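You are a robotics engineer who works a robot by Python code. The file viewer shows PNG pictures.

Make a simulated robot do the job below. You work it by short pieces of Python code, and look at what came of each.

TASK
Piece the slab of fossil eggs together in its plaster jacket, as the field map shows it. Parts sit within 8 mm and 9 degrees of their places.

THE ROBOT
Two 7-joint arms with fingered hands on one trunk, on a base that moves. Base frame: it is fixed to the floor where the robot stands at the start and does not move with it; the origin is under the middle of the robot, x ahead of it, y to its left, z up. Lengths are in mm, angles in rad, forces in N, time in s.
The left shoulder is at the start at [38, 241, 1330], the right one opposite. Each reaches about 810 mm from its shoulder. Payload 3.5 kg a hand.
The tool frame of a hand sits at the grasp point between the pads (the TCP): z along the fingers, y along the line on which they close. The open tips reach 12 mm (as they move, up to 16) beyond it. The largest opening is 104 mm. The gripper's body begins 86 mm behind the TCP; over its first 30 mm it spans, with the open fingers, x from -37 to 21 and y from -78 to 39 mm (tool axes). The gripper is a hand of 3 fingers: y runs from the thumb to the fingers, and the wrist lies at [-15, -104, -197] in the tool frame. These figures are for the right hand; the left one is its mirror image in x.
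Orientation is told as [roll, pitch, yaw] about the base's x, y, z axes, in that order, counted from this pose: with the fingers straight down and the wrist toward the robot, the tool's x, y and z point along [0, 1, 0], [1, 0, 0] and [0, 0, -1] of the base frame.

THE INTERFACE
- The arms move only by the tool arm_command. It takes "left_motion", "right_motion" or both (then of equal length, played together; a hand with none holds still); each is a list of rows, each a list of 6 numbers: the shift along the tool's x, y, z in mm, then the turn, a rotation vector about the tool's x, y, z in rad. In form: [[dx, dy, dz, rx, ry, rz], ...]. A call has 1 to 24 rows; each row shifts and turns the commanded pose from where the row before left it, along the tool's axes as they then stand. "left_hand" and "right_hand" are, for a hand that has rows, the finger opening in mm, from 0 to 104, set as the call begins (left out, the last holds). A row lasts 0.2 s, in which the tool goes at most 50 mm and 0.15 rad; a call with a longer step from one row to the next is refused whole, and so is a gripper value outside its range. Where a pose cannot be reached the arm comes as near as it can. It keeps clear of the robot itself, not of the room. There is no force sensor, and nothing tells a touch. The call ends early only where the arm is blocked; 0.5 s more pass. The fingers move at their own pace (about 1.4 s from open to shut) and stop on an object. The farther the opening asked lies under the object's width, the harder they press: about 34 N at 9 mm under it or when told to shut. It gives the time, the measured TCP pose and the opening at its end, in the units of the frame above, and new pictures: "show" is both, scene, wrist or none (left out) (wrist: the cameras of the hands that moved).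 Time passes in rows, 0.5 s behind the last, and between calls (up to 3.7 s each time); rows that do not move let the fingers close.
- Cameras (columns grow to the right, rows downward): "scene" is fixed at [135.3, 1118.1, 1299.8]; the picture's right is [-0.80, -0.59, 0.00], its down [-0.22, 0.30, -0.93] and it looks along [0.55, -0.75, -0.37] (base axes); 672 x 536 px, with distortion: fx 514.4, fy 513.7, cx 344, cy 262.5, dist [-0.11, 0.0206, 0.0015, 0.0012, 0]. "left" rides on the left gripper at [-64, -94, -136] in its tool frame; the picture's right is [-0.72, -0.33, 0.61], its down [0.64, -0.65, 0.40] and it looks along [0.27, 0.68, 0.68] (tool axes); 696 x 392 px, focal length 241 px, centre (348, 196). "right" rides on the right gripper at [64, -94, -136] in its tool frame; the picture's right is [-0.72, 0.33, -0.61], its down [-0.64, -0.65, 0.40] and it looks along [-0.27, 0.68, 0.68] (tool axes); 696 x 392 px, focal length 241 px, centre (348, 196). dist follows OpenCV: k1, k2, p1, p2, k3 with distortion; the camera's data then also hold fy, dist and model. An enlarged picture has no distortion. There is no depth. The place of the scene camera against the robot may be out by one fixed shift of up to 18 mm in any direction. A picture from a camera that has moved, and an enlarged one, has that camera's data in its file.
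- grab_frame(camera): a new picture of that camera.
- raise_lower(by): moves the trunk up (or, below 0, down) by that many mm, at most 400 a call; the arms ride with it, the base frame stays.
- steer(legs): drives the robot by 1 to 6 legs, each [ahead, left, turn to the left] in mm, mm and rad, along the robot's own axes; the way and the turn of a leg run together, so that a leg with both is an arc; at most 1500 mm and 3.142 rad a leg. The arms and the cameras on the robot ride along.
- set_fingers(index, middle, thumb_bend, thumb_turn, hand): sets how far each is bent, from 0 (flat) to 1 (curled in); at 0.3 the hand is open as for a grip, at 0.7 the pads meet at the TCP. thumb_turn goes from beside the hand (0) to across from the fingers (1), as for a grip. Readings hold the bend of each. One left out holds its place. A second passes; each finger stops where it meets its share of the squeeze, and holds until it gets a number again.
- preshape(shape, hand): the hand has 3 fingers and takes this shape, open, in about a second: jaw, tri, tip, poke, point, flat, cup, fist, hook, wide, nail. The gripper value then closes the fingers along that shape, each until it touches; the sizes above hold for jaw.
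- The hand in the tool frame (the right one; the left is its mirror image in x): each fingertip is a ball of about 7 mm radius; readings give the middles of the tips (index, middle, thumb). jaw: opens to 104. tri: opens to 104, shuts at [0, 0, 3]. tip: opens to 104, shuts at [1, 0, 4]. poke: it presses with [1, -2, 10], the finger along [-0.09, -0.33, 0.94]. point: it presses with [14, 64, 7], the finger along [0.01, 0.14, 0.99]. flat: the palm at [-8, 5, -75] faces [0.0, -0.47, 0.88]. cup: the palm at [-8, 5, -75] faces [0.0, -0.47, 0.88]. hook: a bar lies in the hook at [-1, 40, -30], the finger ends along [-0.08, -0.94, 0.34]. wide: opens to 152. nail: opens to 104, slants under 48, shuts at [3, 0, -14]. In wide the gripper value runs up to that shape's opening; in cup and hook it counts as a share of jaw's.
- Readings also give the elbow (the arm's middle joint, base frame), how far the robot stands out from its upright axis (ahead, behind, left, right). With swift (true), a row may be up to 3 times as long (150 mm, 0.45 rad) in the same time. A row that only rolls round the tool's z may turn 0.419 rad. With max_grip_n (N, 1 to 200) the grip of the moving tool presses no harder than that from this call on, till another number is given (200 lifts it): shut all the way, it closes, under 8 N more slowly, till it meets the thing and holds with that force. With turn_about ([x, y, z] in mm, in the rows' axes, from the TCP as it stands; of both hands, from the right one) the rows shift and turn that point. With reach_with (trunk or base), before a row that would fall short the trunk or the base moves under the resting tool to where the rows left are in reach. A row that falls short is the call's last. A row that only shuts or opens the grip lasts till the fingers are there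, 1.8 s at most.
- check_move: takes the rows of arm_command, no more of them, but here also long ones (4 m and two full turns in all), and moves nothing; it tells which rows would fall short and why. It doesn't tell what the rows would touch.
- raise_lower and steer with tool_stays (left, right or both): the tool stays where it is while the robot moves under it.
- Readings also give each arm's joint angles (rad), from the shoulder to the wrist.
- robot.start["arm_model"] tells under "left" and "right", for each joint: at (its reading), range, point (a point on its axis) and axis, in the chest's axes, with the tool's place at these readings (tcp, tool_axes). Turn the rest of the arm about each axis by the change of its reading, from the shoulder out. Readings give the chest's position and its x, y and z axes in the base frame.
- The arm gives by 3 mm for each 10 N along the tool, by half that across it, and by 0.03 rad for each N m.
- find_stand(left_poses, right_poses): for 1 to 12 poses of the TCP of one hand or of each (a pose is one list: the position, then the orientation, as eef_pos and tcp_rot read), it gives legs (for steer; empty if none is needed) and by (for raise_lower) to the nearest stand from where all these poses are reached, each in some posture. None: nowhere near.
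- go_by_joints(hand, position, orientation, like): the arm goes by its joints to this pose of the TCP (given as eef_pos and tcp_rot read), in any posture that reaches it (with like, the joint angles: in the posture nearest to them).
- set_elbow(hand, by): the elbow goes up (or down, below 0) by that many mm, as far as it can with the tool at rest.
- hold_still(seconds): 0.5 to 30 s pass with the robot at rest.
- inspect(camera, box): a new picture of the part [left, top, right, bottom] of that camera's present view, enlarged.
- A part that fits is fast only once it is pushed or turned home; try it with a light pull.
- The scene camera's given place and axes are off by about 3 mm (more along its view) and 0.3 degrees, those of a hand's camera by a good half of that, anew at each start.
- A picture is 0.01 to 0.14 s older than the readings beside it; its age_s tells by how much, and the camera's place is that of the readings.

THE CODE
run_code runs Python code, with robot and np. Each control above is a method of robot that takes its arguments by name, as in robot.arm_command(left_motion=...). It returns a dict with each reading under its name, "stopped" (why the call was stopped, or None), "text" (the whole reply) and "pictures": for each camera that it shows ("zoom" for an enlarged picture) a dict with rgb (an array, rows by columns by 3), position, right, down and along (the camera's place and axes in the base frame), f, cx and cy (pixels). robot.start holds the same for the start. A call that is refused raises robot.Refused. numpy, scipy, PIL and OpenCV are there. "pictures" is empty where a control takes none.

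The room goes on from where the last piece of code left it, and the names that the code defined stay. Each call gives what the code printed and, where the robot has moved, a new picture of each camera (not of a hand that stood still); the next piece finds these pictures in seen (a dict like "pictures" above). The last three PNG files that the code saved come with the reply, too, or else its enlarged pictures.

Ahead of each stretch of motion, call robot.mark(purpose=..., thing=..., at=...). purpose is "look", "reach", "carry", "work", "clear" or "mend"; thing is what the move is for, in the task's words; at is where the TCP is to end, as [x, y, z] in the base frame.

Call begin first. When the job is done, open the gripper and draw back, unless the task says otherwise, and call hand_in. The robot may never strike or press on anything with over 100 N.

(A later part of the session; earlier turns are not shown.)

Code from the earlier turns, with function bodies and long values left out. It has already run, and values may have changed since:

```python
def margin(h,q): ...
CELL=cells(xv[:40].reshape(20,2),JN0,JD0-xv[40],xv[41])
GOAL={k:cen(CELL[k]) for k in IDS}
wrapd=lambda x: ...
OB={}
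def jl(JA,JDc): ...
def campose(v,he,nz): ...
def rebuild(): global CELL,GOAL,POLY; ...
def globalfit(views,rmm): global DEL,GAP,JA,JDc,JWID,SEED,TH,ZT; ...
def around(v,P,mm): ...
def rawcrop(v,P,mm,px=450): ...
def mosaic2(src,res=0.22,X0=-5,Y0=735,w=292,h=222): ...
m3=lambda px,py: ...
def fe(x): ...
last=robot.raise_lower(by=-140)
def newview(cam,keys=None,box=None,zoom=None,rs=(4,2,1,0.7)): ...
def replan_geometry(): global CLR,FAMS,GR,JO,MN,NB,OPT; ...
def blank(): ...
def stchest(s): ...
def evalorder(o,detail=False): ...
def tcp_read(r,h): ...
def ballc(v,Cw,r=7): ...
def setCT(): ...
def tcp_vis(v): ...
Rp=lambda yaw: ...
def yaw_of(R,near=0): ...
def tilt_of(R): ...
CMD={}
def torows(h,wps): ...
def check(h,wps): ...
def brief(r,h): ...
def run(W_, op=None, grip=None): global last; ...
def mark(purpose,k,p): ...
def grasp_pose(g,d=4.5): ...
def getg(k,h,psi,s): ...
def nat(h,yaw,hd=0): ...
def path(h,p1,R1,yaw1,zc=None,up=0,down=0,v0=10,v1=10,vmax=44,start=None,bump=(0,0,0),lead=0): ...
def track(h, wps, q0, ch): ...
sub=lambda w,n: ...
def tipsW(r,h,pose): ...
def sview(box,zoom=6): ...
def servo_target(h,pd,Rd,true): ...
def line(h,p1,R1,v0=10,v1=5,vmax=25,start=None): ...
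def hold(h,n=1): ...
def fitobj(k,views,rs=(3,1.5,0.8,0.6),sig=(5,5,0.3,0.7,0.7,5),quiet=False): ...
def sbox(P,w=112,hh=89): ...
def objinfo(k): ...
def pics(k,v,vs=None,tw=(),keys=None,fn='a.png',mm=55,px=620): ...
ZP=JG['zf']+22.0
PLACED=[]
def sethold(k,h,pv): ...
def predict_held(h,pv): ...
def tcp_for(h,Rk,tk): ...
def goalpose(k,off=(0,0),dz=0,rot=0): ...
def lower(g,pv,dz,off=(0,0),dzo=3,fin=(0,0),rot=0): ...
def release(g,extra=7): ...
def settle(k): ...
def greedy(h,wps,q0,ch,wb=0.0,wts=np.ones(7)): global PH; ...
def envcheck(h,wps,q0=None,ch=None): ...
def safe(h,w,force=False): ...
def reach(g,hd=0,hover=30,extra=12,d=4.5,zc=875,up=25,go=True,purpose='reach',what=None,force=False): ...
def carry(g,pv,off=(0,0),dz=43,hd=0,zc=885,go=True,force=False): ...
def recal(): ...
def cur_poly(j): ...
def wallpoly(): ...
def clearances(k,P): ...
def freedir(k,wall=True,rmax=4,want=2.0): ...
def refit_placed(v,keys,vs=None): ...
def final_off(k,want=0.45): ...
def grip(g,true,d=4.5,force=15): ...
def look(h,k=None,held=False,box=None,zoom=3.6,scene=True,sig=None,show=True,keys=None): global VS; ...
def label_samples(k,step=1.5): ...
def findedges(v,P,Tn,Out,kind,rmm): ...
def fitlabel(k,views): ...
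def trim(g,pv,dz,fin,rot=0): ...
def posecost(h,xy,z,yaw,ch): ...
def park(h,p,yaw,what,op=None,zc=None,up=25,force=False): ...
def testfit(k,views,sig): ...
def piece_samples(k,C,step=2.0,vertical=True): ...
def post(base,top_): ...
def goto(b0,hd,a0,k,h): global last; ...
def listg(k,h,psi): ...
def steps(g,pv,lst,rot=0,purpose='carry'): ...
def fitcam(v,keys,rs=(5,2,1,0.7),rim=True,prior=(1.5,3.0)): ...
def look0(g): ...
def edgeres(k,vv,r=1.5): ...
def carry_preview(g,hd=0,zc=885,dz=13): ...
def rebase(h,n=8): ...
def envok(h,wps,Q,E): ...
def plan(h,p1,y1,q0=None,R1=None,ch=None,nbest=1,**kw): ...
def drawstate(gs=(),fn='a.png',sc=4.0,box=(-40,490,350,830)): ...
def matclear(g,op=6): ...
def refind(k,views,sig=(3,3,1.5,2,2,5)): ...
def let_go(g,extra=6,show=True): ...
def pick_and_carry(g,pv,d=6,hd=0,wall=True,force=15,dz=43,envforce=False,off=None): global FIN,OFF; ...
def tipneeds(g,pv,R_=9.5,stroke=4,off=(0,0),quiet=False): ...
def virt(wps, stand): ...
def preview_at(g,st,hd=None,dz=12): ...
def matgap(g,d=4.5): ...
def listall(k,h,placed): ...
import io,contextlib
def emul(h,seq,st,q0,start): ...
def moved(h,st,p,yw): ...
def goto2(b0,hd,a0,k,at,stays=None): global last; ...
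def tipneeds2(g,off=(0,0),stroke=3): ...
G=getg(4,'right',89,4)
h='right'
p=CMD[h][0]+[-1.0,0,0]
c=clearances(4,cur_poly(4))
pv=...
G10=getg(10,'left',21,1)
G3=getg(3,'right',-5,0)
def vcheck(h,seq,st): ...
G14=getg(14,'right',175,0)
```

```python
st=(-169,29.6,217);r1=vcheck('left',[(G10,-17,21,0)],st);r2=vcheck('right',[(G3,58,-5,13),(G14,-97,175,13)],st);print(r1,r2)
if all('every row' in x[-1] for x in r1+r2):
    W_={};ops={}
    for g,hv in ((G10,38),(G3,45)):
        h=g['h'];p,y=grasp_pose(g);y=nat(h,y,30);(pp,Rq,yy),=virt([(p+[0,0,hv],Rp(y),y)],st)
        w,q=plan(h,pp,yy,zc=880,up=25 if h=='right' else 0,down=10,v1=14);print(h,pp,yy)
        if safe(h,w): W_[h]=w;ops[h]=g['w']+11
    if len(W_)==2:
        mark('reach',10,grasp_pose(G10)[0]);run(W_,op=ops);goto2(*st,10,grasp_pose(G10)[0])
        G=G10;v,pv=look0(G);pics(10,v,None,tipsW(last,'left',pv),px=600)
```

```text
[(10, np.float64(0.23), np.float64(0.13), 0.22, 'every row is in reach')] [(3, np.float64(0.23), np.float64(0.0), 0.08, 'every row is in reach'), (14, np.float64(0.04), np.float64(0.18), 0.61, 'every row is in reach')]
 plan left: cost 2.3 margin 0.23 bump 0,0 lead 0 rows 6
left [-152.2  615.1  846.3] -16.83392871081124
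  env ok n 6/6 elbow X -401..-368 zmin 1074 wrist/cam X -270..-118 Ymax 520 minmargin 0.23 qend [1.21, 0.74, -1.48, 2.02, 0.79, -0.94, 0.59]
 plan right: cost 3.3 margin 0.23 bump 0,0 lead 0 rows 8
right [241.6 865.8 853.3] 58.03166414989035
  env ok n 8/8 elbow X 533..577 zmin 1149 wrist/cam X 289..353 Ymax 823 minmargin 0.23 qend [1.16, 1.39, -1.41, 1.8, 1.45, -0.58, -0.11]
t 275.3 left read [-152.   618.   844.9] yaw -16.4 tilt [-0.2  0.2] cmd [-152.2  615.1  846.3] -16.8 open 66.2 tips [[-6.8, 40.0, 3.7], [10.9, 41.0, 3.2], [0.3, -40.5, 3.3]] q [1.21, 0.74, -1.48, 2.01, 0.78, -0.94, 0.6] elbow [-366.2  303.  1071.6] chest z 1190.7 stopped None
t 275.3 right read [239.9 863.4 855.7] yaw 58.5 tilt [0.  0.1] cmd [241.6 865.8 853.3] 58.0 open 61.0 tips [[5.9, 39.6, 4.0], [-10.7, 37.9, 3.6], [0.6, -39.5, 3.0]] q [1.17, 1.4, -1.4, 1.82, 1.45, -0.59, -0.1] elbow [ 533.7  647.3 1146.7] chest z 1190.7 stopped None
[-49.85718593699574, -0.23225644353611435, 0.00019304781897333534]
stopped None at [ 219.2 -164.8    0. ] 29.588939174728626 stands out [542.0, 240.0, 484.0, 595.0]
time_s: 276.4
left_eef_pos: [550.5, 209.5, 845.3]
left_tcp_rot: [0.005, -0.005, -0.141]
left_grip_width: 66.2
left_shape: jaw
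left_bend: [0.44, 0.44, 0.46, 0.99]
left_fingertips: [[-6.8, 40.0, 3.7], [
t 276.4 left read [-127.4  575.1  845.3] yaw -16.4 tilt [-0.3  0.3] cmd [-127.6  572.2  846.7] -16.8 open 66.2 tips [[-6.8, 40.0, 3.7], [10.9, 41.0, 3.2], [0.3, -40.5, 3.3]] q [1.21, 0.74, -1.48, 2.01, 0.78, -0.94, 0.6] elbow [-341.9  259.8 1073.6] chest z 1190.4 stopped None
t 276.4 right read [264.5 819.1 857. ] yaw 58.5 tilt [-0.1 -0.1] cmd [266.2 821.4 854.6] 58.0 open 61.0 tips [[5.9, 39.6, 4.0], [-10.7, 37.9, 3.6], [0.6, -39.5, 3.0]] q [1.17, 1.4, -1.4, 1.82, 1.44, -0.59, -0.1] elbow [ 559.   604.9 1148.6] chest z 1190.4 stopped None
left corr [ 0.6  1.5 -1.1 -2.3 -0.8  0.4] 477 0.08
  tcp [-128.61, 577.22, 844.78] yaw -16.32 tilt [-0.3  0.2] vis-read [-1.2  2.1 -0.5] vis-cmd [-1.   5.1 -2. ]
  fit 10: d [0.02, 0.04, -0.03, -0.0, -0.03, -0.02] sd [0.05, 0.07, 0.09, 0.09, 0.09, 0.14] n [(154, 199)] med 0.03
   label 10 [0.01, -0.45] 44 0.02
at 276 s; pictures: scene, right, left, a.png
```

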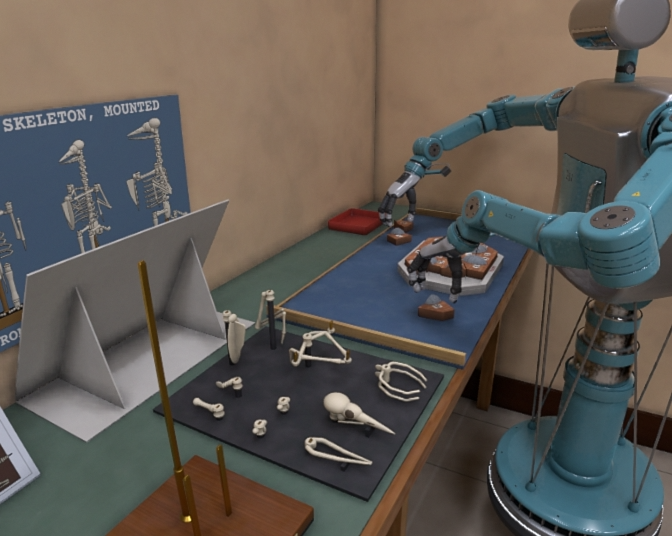

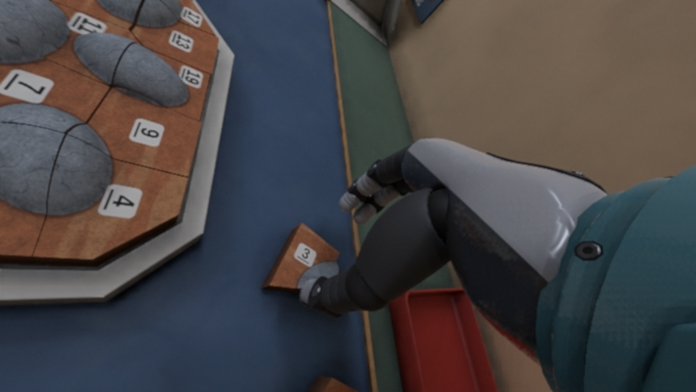

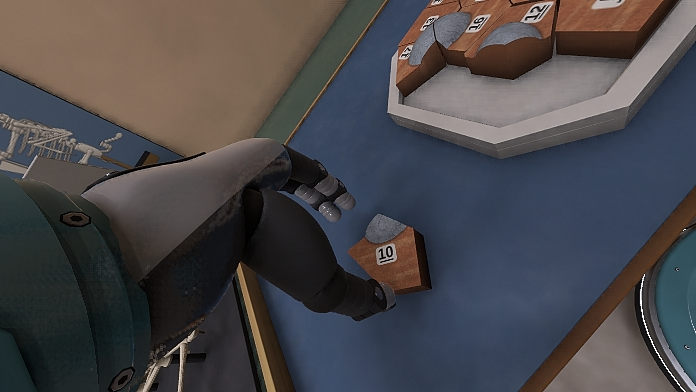

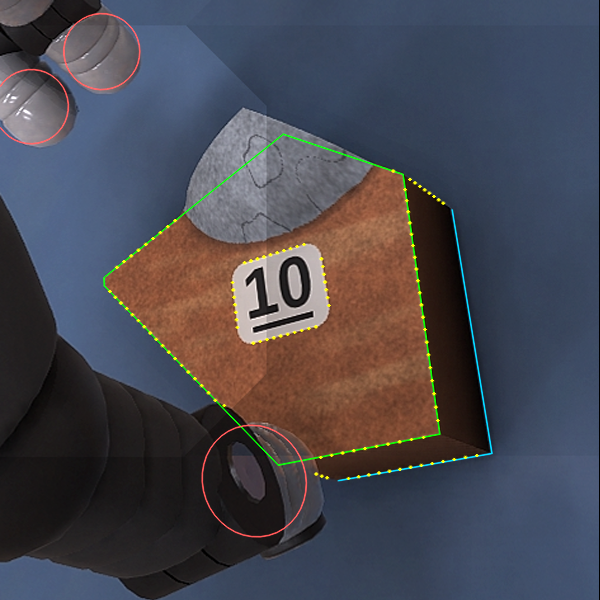

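```python
print(freedir(10,wall=False,rmax=5,want=2.6))
v,pv=pick_and_carry(G,pv,d=4.5,hd=30,off=(-2.6,-2.4))
R,t=OB[10];print(np.round((tipsW(last,'left',pv)-t)@R,1).tolist())
for o in ((-2.6,-2.4),(0,0)): tipneeds2(G,o,3)
```

```text
at goal {12: -0.53, 5: 0.92, 'wall': 0.89} offset [-3.  -1.7] clr 2.65
[-3.  -1.7]
t 277.9 left read [-126.3  569.4  807.5] yaw -16.8 tilt [ 0.1 -0.1] cmd [-126.4  566.8  810.3] -17.4 open 66.2 tips [[-6.8, 40.0, 3.7], [10.9, 41.0, 3.2], [0.3, -40.5, 3.3]] q [1.14, 0.72, -1.5, 1.95, 0.72, -0.87, 0.58] elbow [-336.4  254.1 1056.8] chest z 1190.3 stopped None
t 279.5 left read [-126.3  569.4  807.5] yaw -16.8 tilt [ 0.1 -0.1] cmd [-126.4  566.8  810.3] -17.4 open 49.1 tips [[-6.8, 33.9, 3.7], [10.9, 32.4, 3.5], [0.2, -32.8, 2.8]] q [1.14, 0.72, -1.5, 1.95, 0.72, -0.87, 0.58] elbow [-336.4  254.1 1056.8] chest z 1190.3 stopped None
left corr [-0.1  0.  -0.5 -1.7 -0.2 -1.6] 273 0.099
  tcp [-126.97, 571.94, 808.19] yaw -16.88 tilt [-0.  -0.2] vis-read [-0.6  2.5  0.7] vis-cmd [-0.6  5.2 -2.1]
  fit 10: d [0.82, -0.44, -0.01, -0.1, 0.08, 1.98] sd [0.06, 0.09, 0.09, 0.23, 0.25, 0.27] n [(103, 199), (132, 195)] med 0.03
   10: pos [-124.88, 573.53, 808.8] rot -35.62 tilt [0.04, 0.1]
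   tips under top [-4.2 -4.1 -3.5]  to goal [-169.26, 20.58, -14.18]
  final offset [-0.4 -0.6] {12: 0.19, 5: 1.29, 'wall': 0.19}
  tip needs [0 0] [{}, {}, {'rim': -0.3}]
  clr at OFF {12: 2.93, 5: 3.37, 'wall': -2.65}
 plan left: cost 4.5 margin 0.12 bump 0,0 lead 0 rows 9
  env ok n 9/9 elbow X -346..-204 zmin 1004 wrist/cam X -172..133 Ymax 474 minmargin 0.12 qend [1.06, 0.11, -1.55, 2.12, 0.3, -1.88, 1.53]
t 281.8 left read [ 40.5 548.7 865.5] yaw 19.1 tilt [-0.5 -0.3] cmd [ 41.4 544.4 866.8] 18.7 open 48.9 tips [[-6.3, 32.1, 4.2], [10.9, 32.4, 3.5], [0.2, -32.8, 2.8]] q [1.06, 0.11, -1.55, 2.1, 0.3, -1.87, 1.53] elbow [-205.4  368.4 1007. ] chest z 1189.9 stopped None
left corr [-0.2 -0.6 -0.2 -2.3 -3.   0.5] 780 0.057
  tcp [40.42, 550.43, 865.29] yaw 19.07 tilt [-0.5 -0.3] vis-read [-0.1  1.7 -0.2] vis-cmd [-1.   6.  -1.5]
  fit 10: d [0.34, -0.17, -0.41, -0.08, 0.74, 0.0] sd [0.08, 0.08, 0.12, 0.35, 0.27, 0.28] n [(109, 199), (61, 242)] med 0.03
   10: pos [41.52, 552.77, 865.52] rot 0.34 tilt [0.76, -0.27]
   tips under top [-4.4 -3.9 -3. ]  to goal [-2.86, -0.18, 42.53]
[[-5.4, 30.1, -4.4], [-21.8, 24.9, -3.9], [9.3, -33.4, -3.0]]
  tip needs [-2.6 -2.4] [{}, {}, {'rim': -0.3}]
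  tip needs [0 0] [{}, {}, {'rim': -0.3}]
at 282 s; pictures: scene, left, a.png
```

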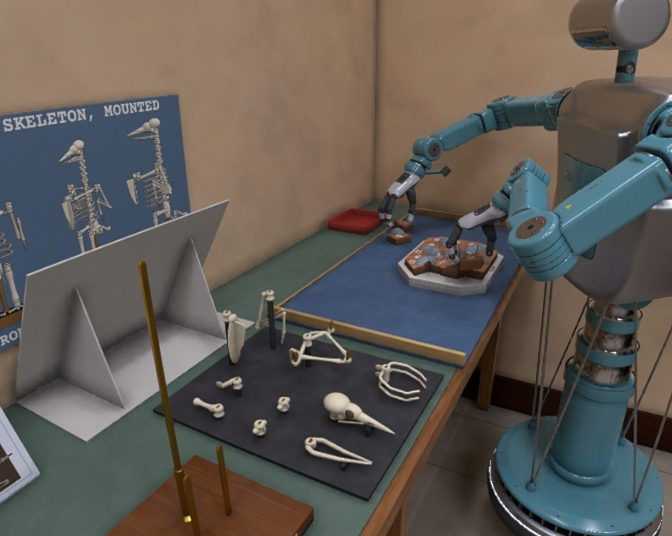

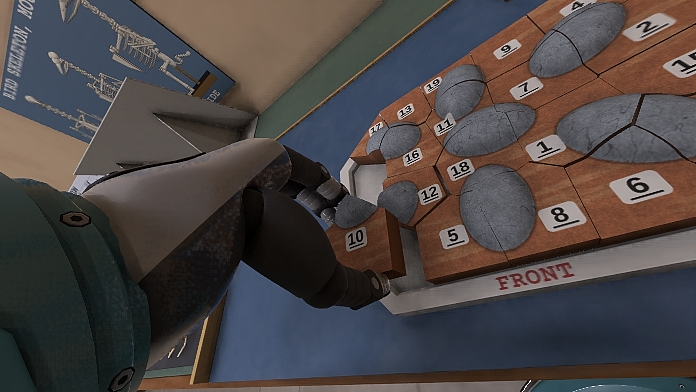

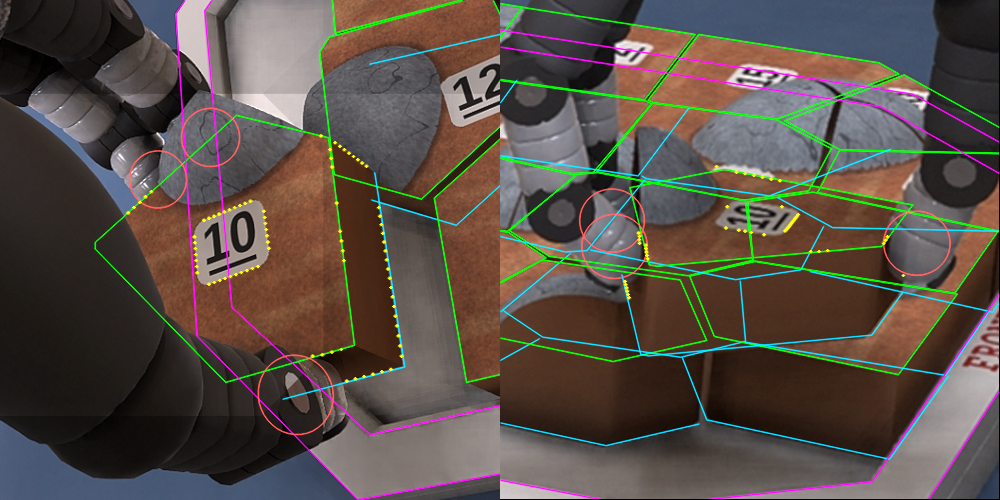

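```python
refit_placed(v,[12,5],VS);blank()
p,R=servo_target('left',*tcp_for('left',*goalpose(10,(0,0),0.5)),pv);print(check('left',line('left',p,R)))
steps(G,pv,[((-2.8,-2.2),13),((0.2,0.2),11)])
v,pv=look('left',10,held=True,keys=PLACED+[10],sig=(1,1,0.5,1.5,1.5,4));sethold(10,'left',pv);refit_placed(v,[12,5],VS)
print({j:round(float(x),2) for j,x in clearances(10,cur_poly(10)).items()})
```

```text
12: off nominal [-2.26, 0.17] rot 0.11 moved [-0.03, -0.0, -0.02] sd [0.06, 0.08, 0.23] n 114 med 0.03
   5: off nominal [0.53, -0.36] rot -0.51 moved [0.01, 0.02, 0.06] sd [0.06, 0.04, 0.15] n 254 med 0.03
every row is in reach
t 283.4 left read [ 45.9 549.8 831.8] yaw 19.0 tilt [-0.1 -0.8] cmd [ 44.4 544.8 835.3] 18.4 open 48.9 tips [[-6.3, 32.1, 4.2], [10.9, 32.4, 3.5], [0.2, -32.8, 2.8]] q [1.01, 0.12, -1.6, 2.04, 0.24, -1.78, 1.54] elbow [-202.3  361.9  994.1] chest z 1189.9 stopped None
left corr [-0.1 -0.1 -0.6 -0.9 -1.2  1.4] 657 0.058
  tcp [43.61, 551.19, 832.66] yaw 18.99 tilt [ 0.  -0.8] vis-read [-2.3  1.4  0.9] vis-cmd [-0.8  6.4 -2.6]
  fit 10: d [-0.05, -0.02, -0.11, 0.11, 0.0, 0.14] sd [0.1, 0.08, 0.12, 0.39, 0.32, 0.25] n [(91, 171), (111, 242)] med 0.05
   10: pos [44.66, 553.5, 832.78] rot 0.38 tilt [0.08, -0.11]
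   tips under top [-4.3 -3.9 -2.8]  to goal [0.28, 0.55, 9.8]
   12: off nominal [-1.34, 0.74] rot 0.45 moved [0.92, 0.56, 0.34] sd [0.06, 0.09, 0.26] n 85 med 0.02
   5: off nominal [0.48, -0.39] rot -0.55 moved [-0.05, -0.02, -0.04] sd [0.08, 0.04, 0.19] n 174 med 0.04
{12: -0.14, 5: 0.48, 'wall': 1.09}
at 283 s; pictures: scene, left, a.png
```

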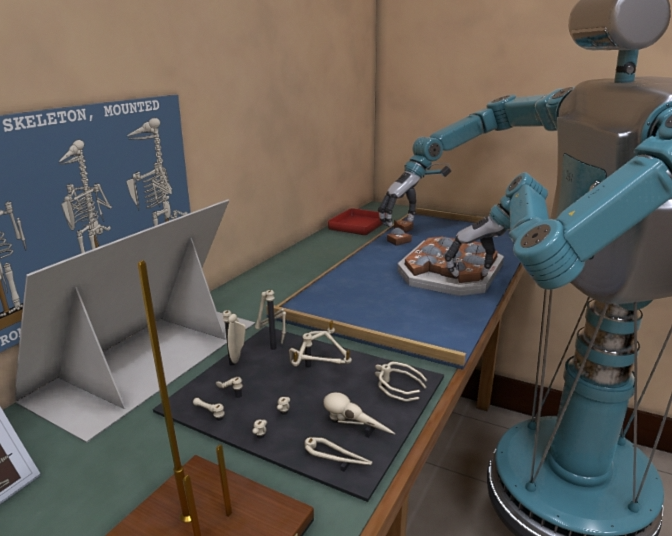

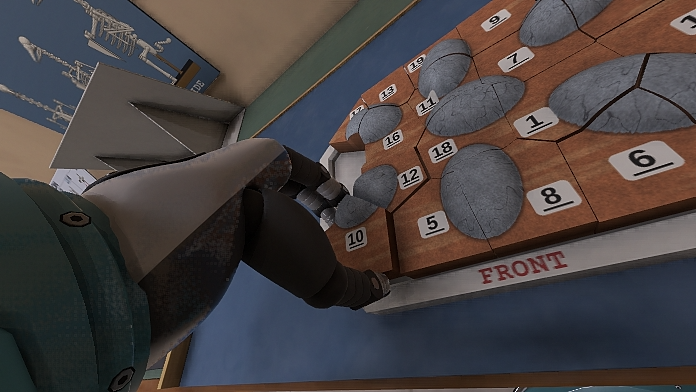

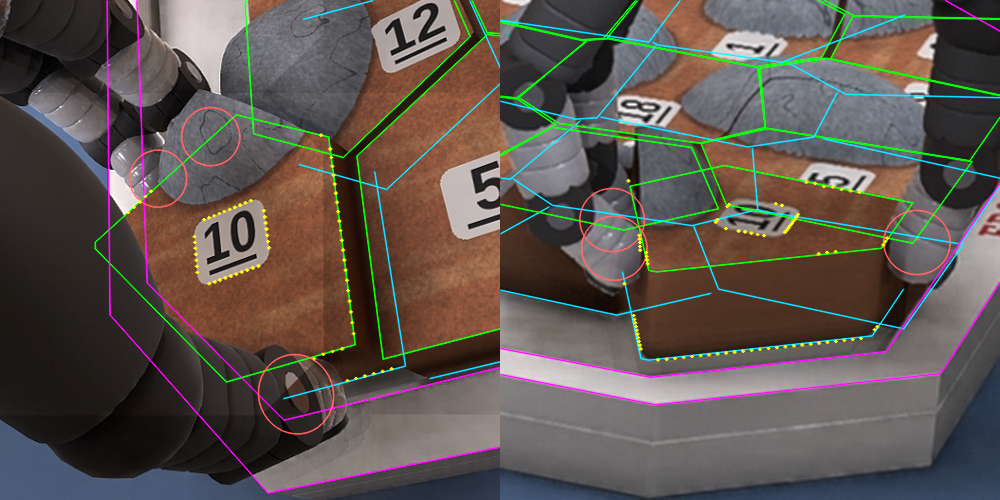

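```python
steps(G,pv,[((0.0,-0.1),1.2)])
v,pv=look('left',10,held=True,keys=PLACED+[10],sig=(1,1,0.4,1.5,1.5,4),show=False);sethold(10,'left',pv);print({j:round(float(x),2) for j,x in clearances(10,cur_poly(10)).items()})
if OB[10][1][2]-ZP<2.8: ok,v,pv=let_go(G,5);print(ok);refit_placed(v,[12,5],VS)
```

```text
t 284.2 left read [ 46.1 548.  823.2] yaw 18.5 tilt [ 0.2 -0.8] cmd [ 44.2 544.2 826.7] 18.0 open 49.0 tips [[-6.3, 32.1, 4.2], [10.9, 32.4, 3.5], [0.2, -32.8, 2.8]] q [1.0, 0.13, -1.61, 2.03, 0.22, -1.75, 1.53] elbow [-203.6  355.9  987.1] chest z 1191.2 stopped None
left corr [-0.6  0.4 -0.1 -1.3 -2.4  0.2] 661 0.058
  tcp [43.65, 550.11, 824.25] yaw 18.50 tilt [ 0.  -0.8] vis-read [-2.4  2.1  1.1] vis-cmd [-0.5  6.  -2.4]
  fit 10: d [0.19, -0.03, 0.15, -0.06, 0.03, -0.13] sd [0.13, 0.09, 0.15, 0.41, 0.39, 0.26] n [(84, 165), (65, 175)] med 0.03
   10: pos [44.91, 552.38, 824.53] rot -0.23 tilt [0.13, -0.05]
   tips under top [-4.4 -4.  -3. ]  to goal [0.53, -0.57, 1.55]
{12: 0.5, 5: 0.44, 'wall': 0.22}
t 285.4 left read [ 46.1 548.  823.3] yaw 18.5 tilt [ 0.1 -0.8] cmd [ 44.2 544.2 826.7] 18.0 open 62.7 tips [[-6.3, 38.2, 3.9], [10.5, 38.2, 4.2], [0.4, -38.6, 2.9]] q [1.0, 0.13, -1.61, 2.03, 0.22, -1.75, 1.53] elbow [-203.6  355.9  987.1] chest z 1191.2 stopped None
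left corr [-0.4  0.3 -0.1 -1.3 -2.5 -0.3] 645 0.071
  tcp [43.91, 550.12, 824.23] yaw 18.48 tilt [-0.  -0.9] vis-read [-2.2  2.1  0.9] vis-cmd [-0.2  6.  -2.5]
  fit 10: d [0.59, -0.2, 0.07, 0.04, -0.45, 0.38] sd [0.11, 0.07, 0.14, 0.4, 0.44, 0.3] n [(82, 163), (115, 195)] med 0.03
   10: pos [45.5, 552.18, 823.06] rot 0.15 tilt [-0.45, -0.04]
   tips under top [-2.6 -3.  -1.8]  to goal [1.12, -0.77, 0.07]
  refind 10: pos [45.49, 552.18, 823.06] rot 0.16 tilt [-0.46, -0.05] to goal [1.12, -0.77, 0.07] n 197 sd [0.11, 0.07, 0.14, 0.4, 0.44, 0.29] med 0.028
   10: off nominal [1.11, -0.75] rot 0.29 moved [-0.01, 0.02, 0.13] sd [0.11, 0.06, 0.25] n 183 med 0.03
True
   12: off nominal [-1.11, 0.88] rot 0.44 moved [0.23, 0.14, -0.01] sd [0.06, 0.09, 0.26] n 108 med 0.02
   5: off nominal [0.56, -0.42] rot -0.34 moved [0.08, -0.03, 0.21] sd [0.09, 0.05, 0.19] n 211 med 0.03
at 285 s; pictures: scene, left, a.png
```

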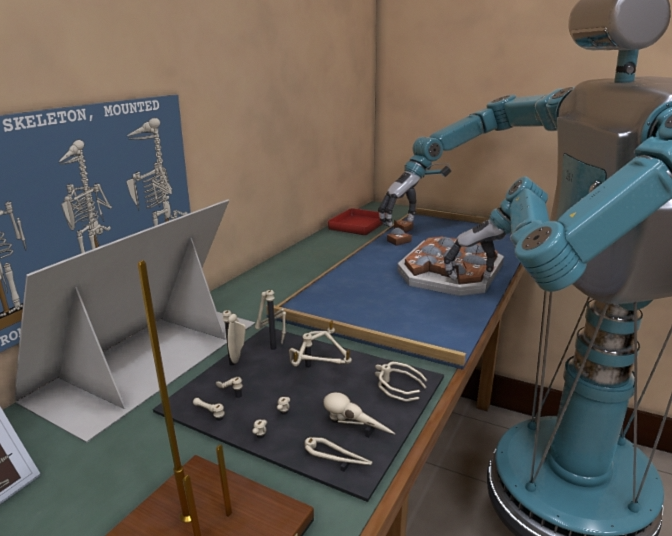

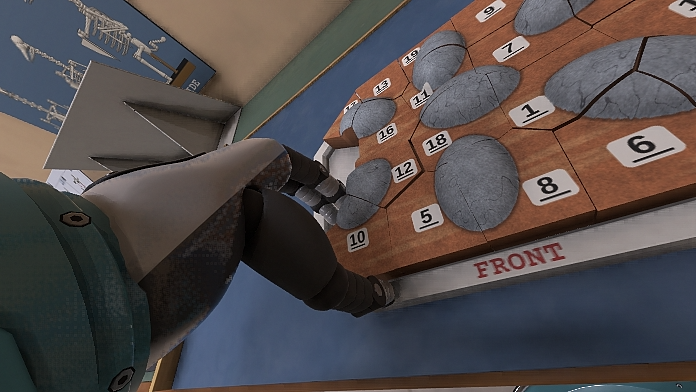

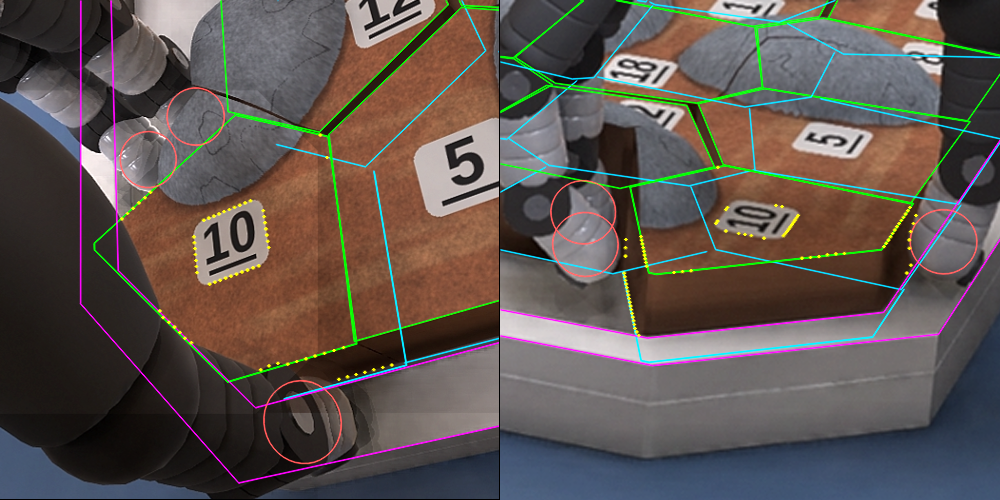

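```python
G=G3;v,pv=look0(G);pics(3,v,None,tipsW(last,'right',pv),px=600);matgap(G)
for P,yw in (((-290,410,900),10),((-300,430,910),0),((-260,430,920),0)):
    wl,q=plan('left',np.array(P,float),yw,zc=885,up=32,down=0,v1=16);print(P,safe('left',wl),np.round([x[0] for x in wl[:5]]).tolist())
print(freedir(3,wall=False,rmax=6,want=2.6))
```

```text
right corr [ 1.7  0.9 -0.2 -1.  -1.  -0. ] 563 0.096
  tcp [263.56, 821.04, 855.59] yaw 58.48 tilt [ 0. -0.] vis-read [-0.9  1.6 -0.9] vis-cmd [-2.7 -0.4  1. ]
  fit 3: d [-0.04, 0.04, -0.02, 0.04, -0.01, -0.05] sd [0.06, 0.07, 0.1, 0.09, 0.09, 0.13] n [(202, 224)] med 0.07
   label 3 [-5.09, 2.47] 44 0.09
[{'rail': 330.9}, {'rail': 320.7}, {'rail': 261.0}]
 plan left: cost 6.8 margin 0.12 bump 60,50 lead 0 rows 12
  env ok n 12/12 elbow X -374..-205 zmin 994 wrist/cam X -287..133 Ymax 474 minmargin 0.12 qend [1.16, 1.54, -1.4, 2.39, 0.82, -0.81, 0.77]
(-290, 410, 900) True [[44.0, 544.0, 837.0], [44.0, 544.0, 854.0], [28.0, 545.0, 874.0], [-15.0, 546.0, 884.0], [-59.0, 547.0, 888.0]]
 plan left: cost 6.7 margin 0.16 bump 60,0 lead 0 rows 12
  env ok n 12/12 elbow X -374..-205 zmin 994 wrist/cam X -315..133 Ymax 480 minmargin 0.16 qend [1.12, 1.49, -1.27, 2.27, 1.1, -0.77, 0.4]
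(-300, 430, 910) True [[44.0, 544.0, 837.0], [44.0, 544.0, 853.0], [30.0, 546.0, 876.0], [-12.0, 552.0, 887.0], [-55.0, 558.0, 892.0]]
 plan left: cost 6.5 margin 0.11 bump 60,50 lead 0 rows 12
  env ok n 12/12 elbow X -375..-205 zmin 994 wrist/cam X -275..133 Ymax 476 minmargin 0.11 qend [1.14, 1.46, -1.28, 2.4, 0.98, -0.86, 0.58]
(-260, 430, 920) True [[44.0, 544.0, 836.0], [44.0, 544.0, 853.0], [30.0, 545.0, 874.0], [-11.0, 549.0, 886.0], [-53.0, 552.0, 892.0]]
  at goal {16: 5.03, 12: -0.68, 10: 1.68, 'wall': 0.89} offset [-3.3  1.2] clr 2.67
[-3.3  1.2]
at 285 s; pictures: scene, a.png
```

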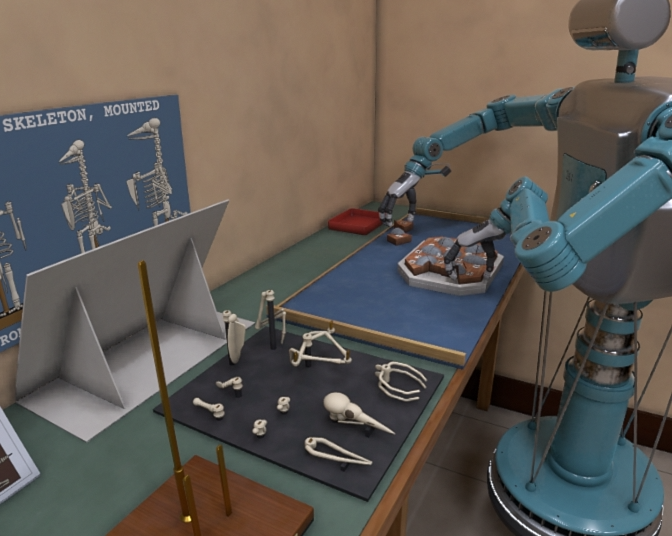

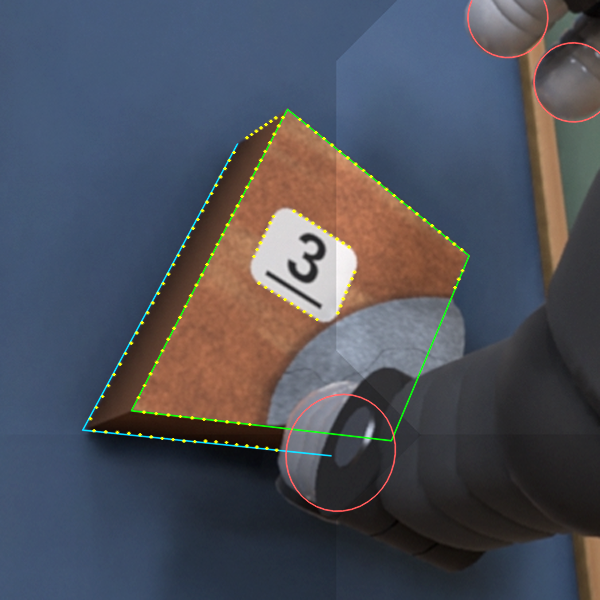

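```python
G=getg(3,'right',-5,2);print(G['w'],last['right_grip_width'])
wl,q=plan('left',np.array([-300.,420,910]),0,zc=885,up=34,down=0,v1=16)
p,y=grasp_pose(G,4.6);p1,R1=servo_target('right',p,Rp(y),pv);wr=line('right',p1,R1);wr=hold('right',max(0,len(wl)-len(wr)))+wr
if safe('left',wl):
    mark('reach',3,p);run({'left':wl,'right':wr},op={'right':G['w']+11} if abs(G['w']+11-last['right_grip_width'])>3 else None)
    run({'right':hold('right',4)},op={'right':0},grip=15)
    h,k='right',3;v,pv=look(h,k);sethold(k,h,pv);R,t=OB[k];loc=(tipsW(last,h,pv)-t)@R;print(np.round(loc,1).tolist());OFF=np.array([-3.4,1.4]);tipneeds2(G,(0,0),3)
    if abs(last[h+'_grip_width']-G['w']+6.5)<4 and loc[:,2].max()<-2.0:
        if carry(G,pv,off=OFF,hd=30): v,pv=look(h,k,held=True,keys=PLACED+[k],sig=(1.5,1.5,0.6,2,2,5));sethold(k,h,pv)
```

```text
52.950335458279 61.0
 plan left: cost 6.9 margin 0.15 bump 60,0 lead 0 rows 12
  env ok n 12/12 elbow X -374..-205 zmin 994 wrist/cam X -315..133 Ymax 477 minmargin 0.15 qend [1.22, 1.53, -1.39, 2.29, 1.11, -0.74, 0.4]
t 288.3 left read [-299.   422.2  906.4] yaw 0.4 tilt [-0.4  0.3] cmd [-300.  420.  910.] 0.0 open 62.8 tips [[-6.3, 38.2, 3.9], [10.5, 38.2, 4.2], [0.4, -38.6, 2.9]] q [1.12, 1.53, -1.3, 2.3, 1.07, -0.74, 0.42] elbow [-359.3   47.  1170.8] chest z 1190.9 stopped None
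t 288.3 right read [265.2 819.1 809.2] yaw 58.0 tilt [-0.1 -0.1] cmd [268.3 821.1 807.3] 57.5 open 61.0 tips [[5.9, 39.6, 4.0], [-10.7, 37.9, 3.6], [0.6, -39.5, 3.0]] q [1.08, 1.34, -1.44, 1.74, 1.4, -0.48, -0.1] elbow [ 548.   609.  1132.7] chest z 1190.9 stopped None
t 290.0 right read [265.2 819.3 809.3] yaw 58.0 tilt [-0.1 -0.1] cmd [268.3 821.1 807.3] 57.5 open 44.3 tips [[6.3, 29.7, 4.0], [-10.8, 30.7, 3.7], [0.4, -31.1, 2.8]] q [1.08, 1.34, -1.44, 1.74, 1.4, -0.48, -0.1] elbow [ 548.   609.  1132.7] chest z 1190.9 stopped None
right corr [ 1.5  0.6  0.4  0.1 -0.1  0.2] 349 0.103
  tcp [265.26, 820.87, 808.3] yaw 57.94 tilt [-0. -0.] vis-read [ 0.1  1.6 -1. ] vis-cmd [-3.  -0.2  1. ]
  fit 3: d [-0.24, -0.94, 0.07, 0.41, -0.19, -2.94] sd [0.06, 0.07, 0.09, 0.21, 0.23, 0.14] n [(172, 224), (155, 218)] med 0.06
   3: pos [265.17, 822.21, 808.88] rot 59.76 tilt [-0.21, -0.45]
   tips under top [-4.5 -4.4 -3.4]  to goal [238.88, 222.57, -14.1]
[[-6.5, 29.1, -4.5], [10.6, 29.6, -4.4], [-2.5, -31.8, -3.4]]
  tip needs [0 0] [{}, {}, {10: 13.4}]
 plan right: cost 10.8 margin 0.00 bump 90,60 lead 0 rows 14
  env ok n 14/14 elbow X 255..558 zmin 1045 wrist/cam X -42..365 Ymax 778 minmargin 0.00 qend [1.35, 0.3, -1.7, 2.1, 0.68, -1.99, 2.28]
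t 293.3 right read [ 23.  596.1 866.7] yaw -1.2 tilt [-0.2  0.3] cmd [ 23.9 600.4 864.7] -1.8 open 43.8 tips [[6.3, 29.7, 4.0], [-10.8, 30.7, 3.7], [0.4, -31.1, 2.8]] q [1.41, 0.28, -1.76, 2.1, 0.72, -1.96, 2.33] elbow [ 247.9  673.4 1092.6] chest z 1190.7 stopped None
right corr [ 0.4  0.1 -1.8  0.3  0.8 -1.4] 394 0.056
  tcp [23.7, 597.86, 864.18] yaw -1.33 tilt [-0.3  0.5] vis-read [ 0.7  1.8 -2.5] vis-cmd [-0.2 -2.6 -0.5]
  fit 3: d [-0.85, -0.63, 0.19, -0.7, 0.9, -0.61] sd [0.07, 0.11, 0.15, 0.25, 0.23, 0.15] n [(166, 224), (110, 189)] med 0.05
   3: pos [23.96, 597.99, 864.95] rot -0.13 tilt [0.9, 0.41]
   tips under top [-4.5 -4.  -3.9]  to goal [-2.33, -1.65, 41.96]
at 293 s; pictures: scene, right, left, a.png
```

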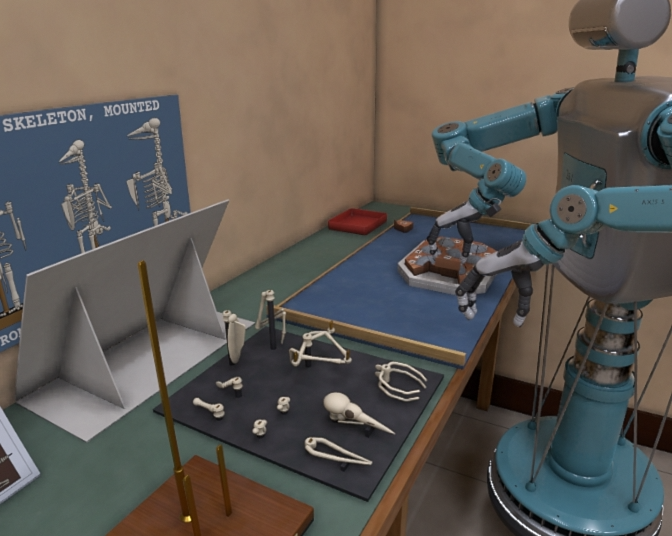

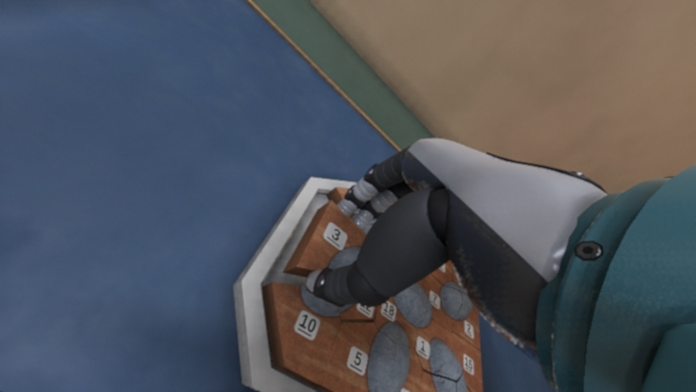

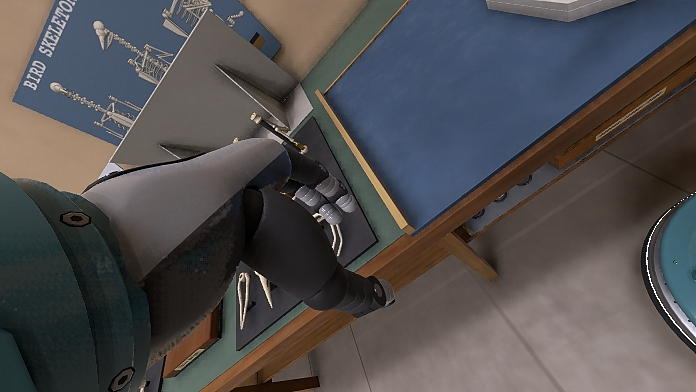

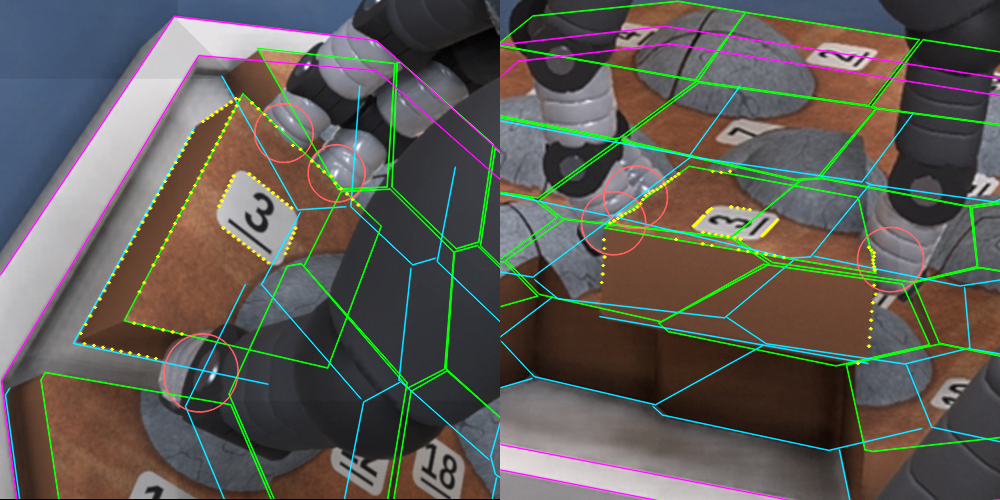

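```python
refit_placed(v,[10,12],VS);blank();n=tipneeds2(G,(0.2,-0.4),3);tipneeds2(G,OFF,0);dz=n+0.5
steps(G,pv,[((-3.4,1.6),dz+2),((0.4,-0.4),dz)])
v,pv=look('right',3,held=True,keys=PLACED+[3],sig=(1,1,0.5,1.5,1.5,4));sethold(3,'right',pv);refit_placed(v,[10,12],VS)
print({j:round(float(x),2) for j,x in clearances(3,cur_poly(3)).items()});tipneeds2(G,OB[3][1][:2]-GOAL[3])
```

```text
10: off nominal [1.1, -0.71] rot 0.26 moved [-0.01, 0.04, -0.02] sd [0.08, 0.04, 0.17] n 145 med 0.03
   12: off nominal [-0.96, 1.03] rot 0.06 moved [0.15, 0.16, -0.38] sd [0.14, 0.1, 0.35] n 64 med 0.03
  tip needs [ 0.2 -0.4] [{}, {}, {10: 15.0}]
  tip needs [-3.4  1.4] [{}, {}, {10: 13.9}]
t 294.7 right read [ 25.8 598.  838.9] yaw -1.2 tilt [-0.6 -0.3] cmd [ 26.6 601.7 838.2] -1.7 open 43.8 tips [[6.3, 29.7, 4.0], [-10.8, 30.7, 3.7], [0.4, -31.1, 2.8]] q [1.48, 0.24, -1.9, 2.06, 0.76, -1.86, 2.42] elbow [ 237.4  673.6 1107.7] chest z 1189.8 stopped None
right corr [ 0.5  0.3 -0.3  0.2  0.6 -1.5] 330 0.051
  tcp [25.81, 599.23, 838.37] yaw -1.28 tilt [-0.6 -0.3] vis-read [-0.   1.3 -0.5] vis-cmd [-0.8 -2.4  0.2]
  fit 3: d [-0.01, 0.05, -0.06, -0.05, 0.0, -0.01] sd [0.08, 0.13, 0.17, 0.27, 0.25, 0.17] n [(155, 209), (122, 189)] med 0.06
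   3: pos [26.05, 599.41, 839.08] rot -0.08 tilt [0.12, 0.13]
   tips under top [-4.4 -3.9 -3.9]  to goal [-0.25, -0.23, 16.1]
   10: off nominal [1.0, -0.76] rot 0.55 moved [-0.1, -0.05, 0.29] sd [0.09, 0.06, 0.26] n 132 med 0.07
   12: off nominal [-0.96, 1.02] rot 0.03 moved [0.0, -0.01, -0.02] sd [0.13, 0.09, 0.33] n 54 med 0.02
{16: 5.34, 12: -0.18, 10: 1.42, 'wall': 0.59}
  tip needs [-0.2 -0.2] [{}, {}, {10: 14.9}]
at 295 s; pictures: scene, right, a.png
```

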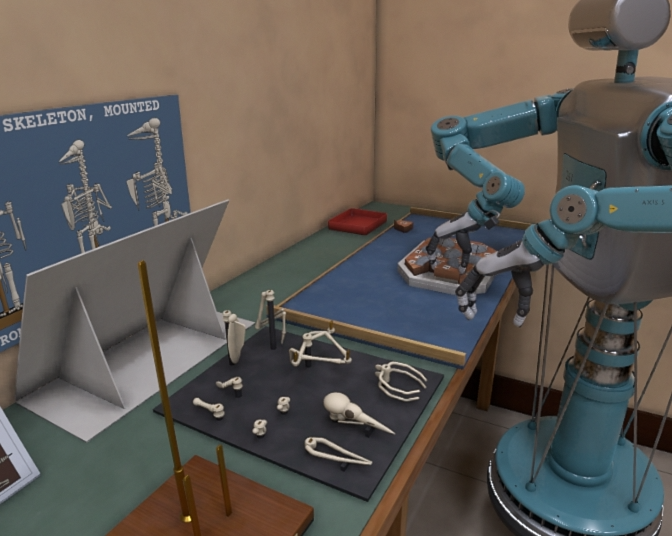

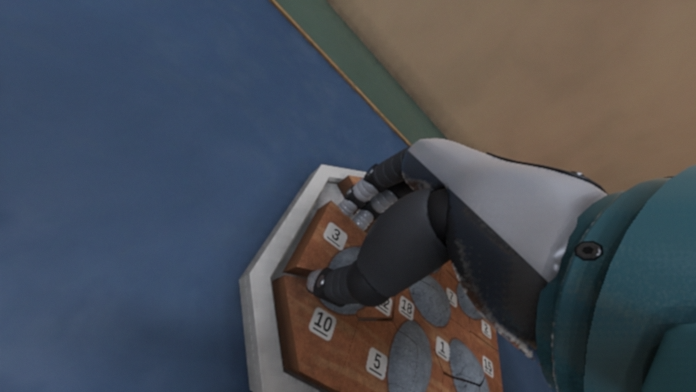

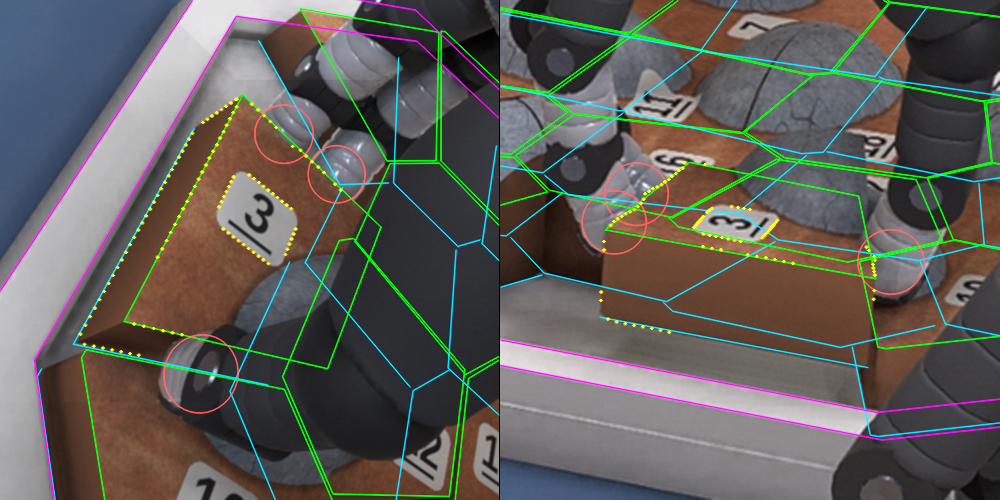

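```python
steps(G,pv,[((0.9,-0.9),15.2)])
v,pv=look('right',3,held=True,keys=PLACED+[3],sig=(1,1,0.4,1.5,1.5,4),show=False);sethold(3,'right',pv);refit_placed(v,[10,12],VS)
c=clearances(3,cur_poly(3));print({j:round(float(x),2) for j,x in c.items()})
if c['wall']>0.1: ok,v,pv=let_go(G,1.5);print(ok);refit_placed(v,[10,12,17,16],VS)
```

```text
t 295.2 right read [ 27.1 597.5 839.1] yaw -1.2 tilt [-0.6 -0.3] cmd [ 27.8 601.  837.3] -1.6 open 43.8 tips [[6.3, 29.7, 4.0], [-10.8, 30.7, 3.7], [0.4, -31.1, 2.8]] q [1.48, 0.25, -1.9, 2.06, 0.75, -1.86, 2.42] elbow [ 238.1  675.9 1106.4] chest z 1189.8 stopped None
right corr [-1.1  0.  -0.9  0.3  0.3 -0.9] 324 0.056
  tcp [26.45, 599.1, 837.88] yaw -1.28 tilt [-0.6 -0.3] vis-read [-0.6  1.6 -1.2] vis-cmd [-1.3 -1.9  0.6]
  fit 3: d [-0.07, -0.03, 0.05, -0.05, -0.12, 0.05] sd [0.08, 0.12, 0.16, 0.25, 0.24, 0.16] n [(151, 205), (104, 189)] med 0.04
   3: pos [26.62, 599.24, 838.64] rot -0.04 tilt [0.03, 0.23]
   tips under top [-4.4 -4.  -4. ]  to goal [0.32, -0.4, 15.66]
   10: off nominal [0.98, -0.74] rot 0.62 moved [-0.02, 0.02, 0.07] sd [0.1, 0.06, 0.27] n 129 med 0.07
   12: off nominal [-0.53, 0.89] rot -0.01 moved [0.42, -0.13, -0.05] sd [0.15, 0.1, 0.35] n 49 med 0.02
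{16: 5.35, 12: -0.3, 10: 1.02, 'wall': 1.19}
t 296.4 right read [ 27.1 597.6 839.1] yaw -1.2 tilt [-0.6 -0.3] cmd [ 27.8 601.  837.3] -1.6 open 53.2 tips [[5.7, 34.2, 3.9], [-11.2, 34.1, 3.6], [-0.3, -34.6, 3.8]] q [1.48, 0.25, -1.9, 2.06, 0.75, -1.86, 2.42] elbow [ 238.1  675.9 1106.4] chest z 1189.8 stopped None
right corr [-0.7 -0.1 -1.1  0.2  0.  -1.3] 325 0.056
  tcp [27.01, 598.97, 837.69] yaw -1.30 tilt [-0.5 -0.3] vis-read [-0.1  1.4 -1.4] vis-cmd [-0.8 -2.   0.4]
  fit 3: d [-0.07, -0.85, 0.13, -0.39, -0.14, 0.15] sd [0.07, 0.11, 0.14, 0.25, 0.25, 0.15] n [(166, 179), (115, 148)] med 0.05
   3: pos [26.54, 598.38, 823.12] rot 0.10 tilt [-0.14, 0.39]
   tips under top [11.2 11.6 10.2]  to goal [0.25, -1.26, 0.13]
  refind 3: pos [26.54, 598.38, 823.12] rot 0.10 tilt [-0.14, 0.39] to goal [0.25, -1.26, 0.13] n 281 sd [0.07, 0.11, 0.14, 0.25, 0.25, 0.15] med 0.053
   3: off nominal [0.29, -1.25] rot 0.24 moved [0.04, 0.0, 0.14] sd [0.05, 0.07, 0.16] n 274 med 0.04
True
   10: off nominal [1.0, -0.74] rot 0.53 moved [0.03, -0.0, -0.09] sd [0.09, 0.05, 0.26] n 123 med 0.09
   12: off nominal [0.4, 0.66] rot 0.14 moved [0.93, -0.23, 0.16] sd [0.16, 0.1, 0.34] n 48 med 0.02
   17: off nominal [-0.29, -0.66] rot -0.36 moved [0.36, -0.03, 0.36] sd [0.12, 0.15, 0.3] n 146 med 0.08
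   16: off nominal [0.2, 0.02] rot -0.45 moved [0.5, 0.55, 0.28] sd [0.19, 0.24, 0.88] n 58 med 0.09
at 296 s; pictures: scene, right, a.png
```

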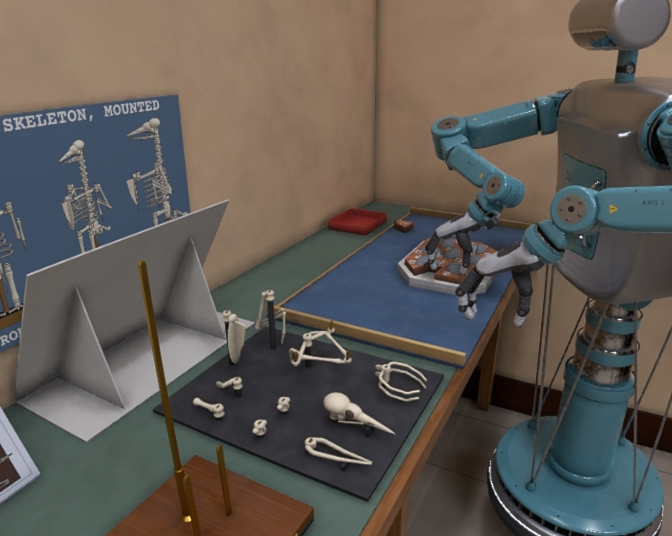

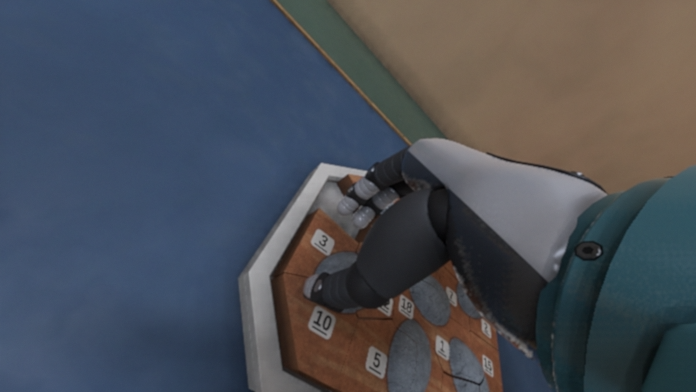

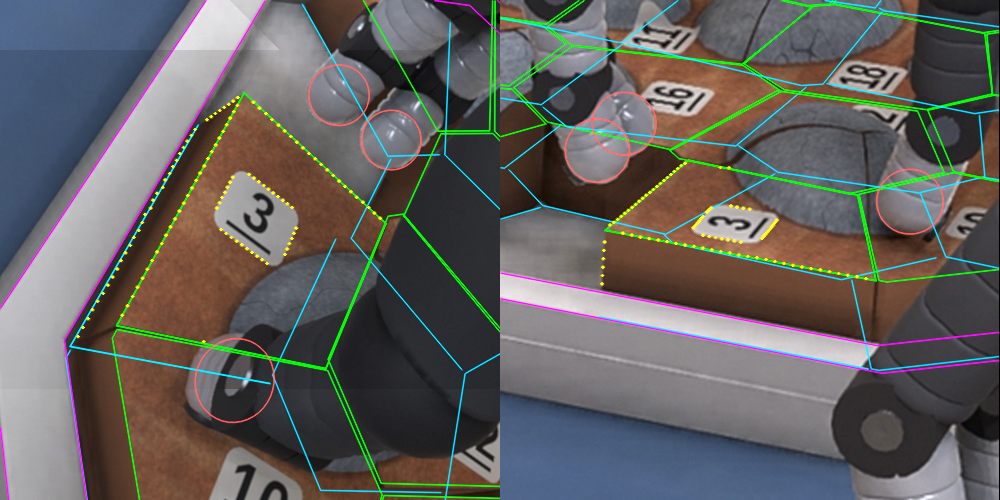

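```python
G=getg(14,'right',175,-1);print(G['w'],G['balls'],G['H'])
NAT0=nat
def nat(h,y,hd=0): return (y+110)%360-110 if h=='right' else NAT0(h,y,hd)
ok=carry_preview(G,hd=30);print(ok)
for r in (3,4,5,6,8): print(r,{j:round(float(x),2) for j,x in clearances(14,CELL[14]+r*np.array([-0.97,0.25])+[0,-0.8]).items()})
print(freedir(14,wall=False,rmax=7,want=2.6));final_off(14)
```

```text
47.705242557018536 [[  2.5 -30.7]
 [-14.4 -29.3]
 [  1.6  31.3]] {17: np.float64(8.0), 3: np.float64(8.0)}
 plan right: cost 7.7 margin 0.12 bump 30,0 lead -0.7 rows 18
  env ok n 18/18 elbow X 239..470 zmin 1113 wrist/cam X -40..296 Ymax 928 minmargin 0.12 qend [1.49, 0.98, -1.86, 1.35, 1.23, -1.65, 2.66]
 plan right: cost 11.6 margin 0.21 bump 30,0 lead 0 rows 40
  env ok n 40/40 elbow X 278..528 zmin 1123 wrist/cam X 22..296 Ymax 928 minmargin 0.21 qend [1.51, 0.4, -1.78, 1.28, 2.13, -1.35, -1.81]
pick [383.5 853.7 808.3] -96.6 place [ 28.4 649.1 835.5] 175.3 10 every row is in reach
True
3 {17: 1.21, 16: 3.58, 12: 2.32, 3: 1.5, 'wall': -2.02}
4 {17: 1.45, 16: 4.57, 12: 3.16, 3: 1.67, 'wall': -2.99}
5 {17: 1.69, 16: 5.56, 12: 3.99, 3: 1.85, 'wall': -3.96}
6 {17: 1.93, 16: 6.55, 12: 4.83, 3: 2.02, 'wall': -4.93}
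8 {17: 2.4, 16: 8.52, 12: 6.49, 3: 2.37, 'wall': -6.87}
  at goal {17: -0.2, 16: 0.69, 12: 0.41, 3: 1.77, 'wall': 0.89} offset [-6.9  1.2] clr 1.98
[-6.9  1.2]
  final offset [-0.4 -0.4] {17: 0.34, 16: 1.05, 12: 0.38, 3: 1.34, 'wall': 0.49}
at 296 s; pictures: scene
```

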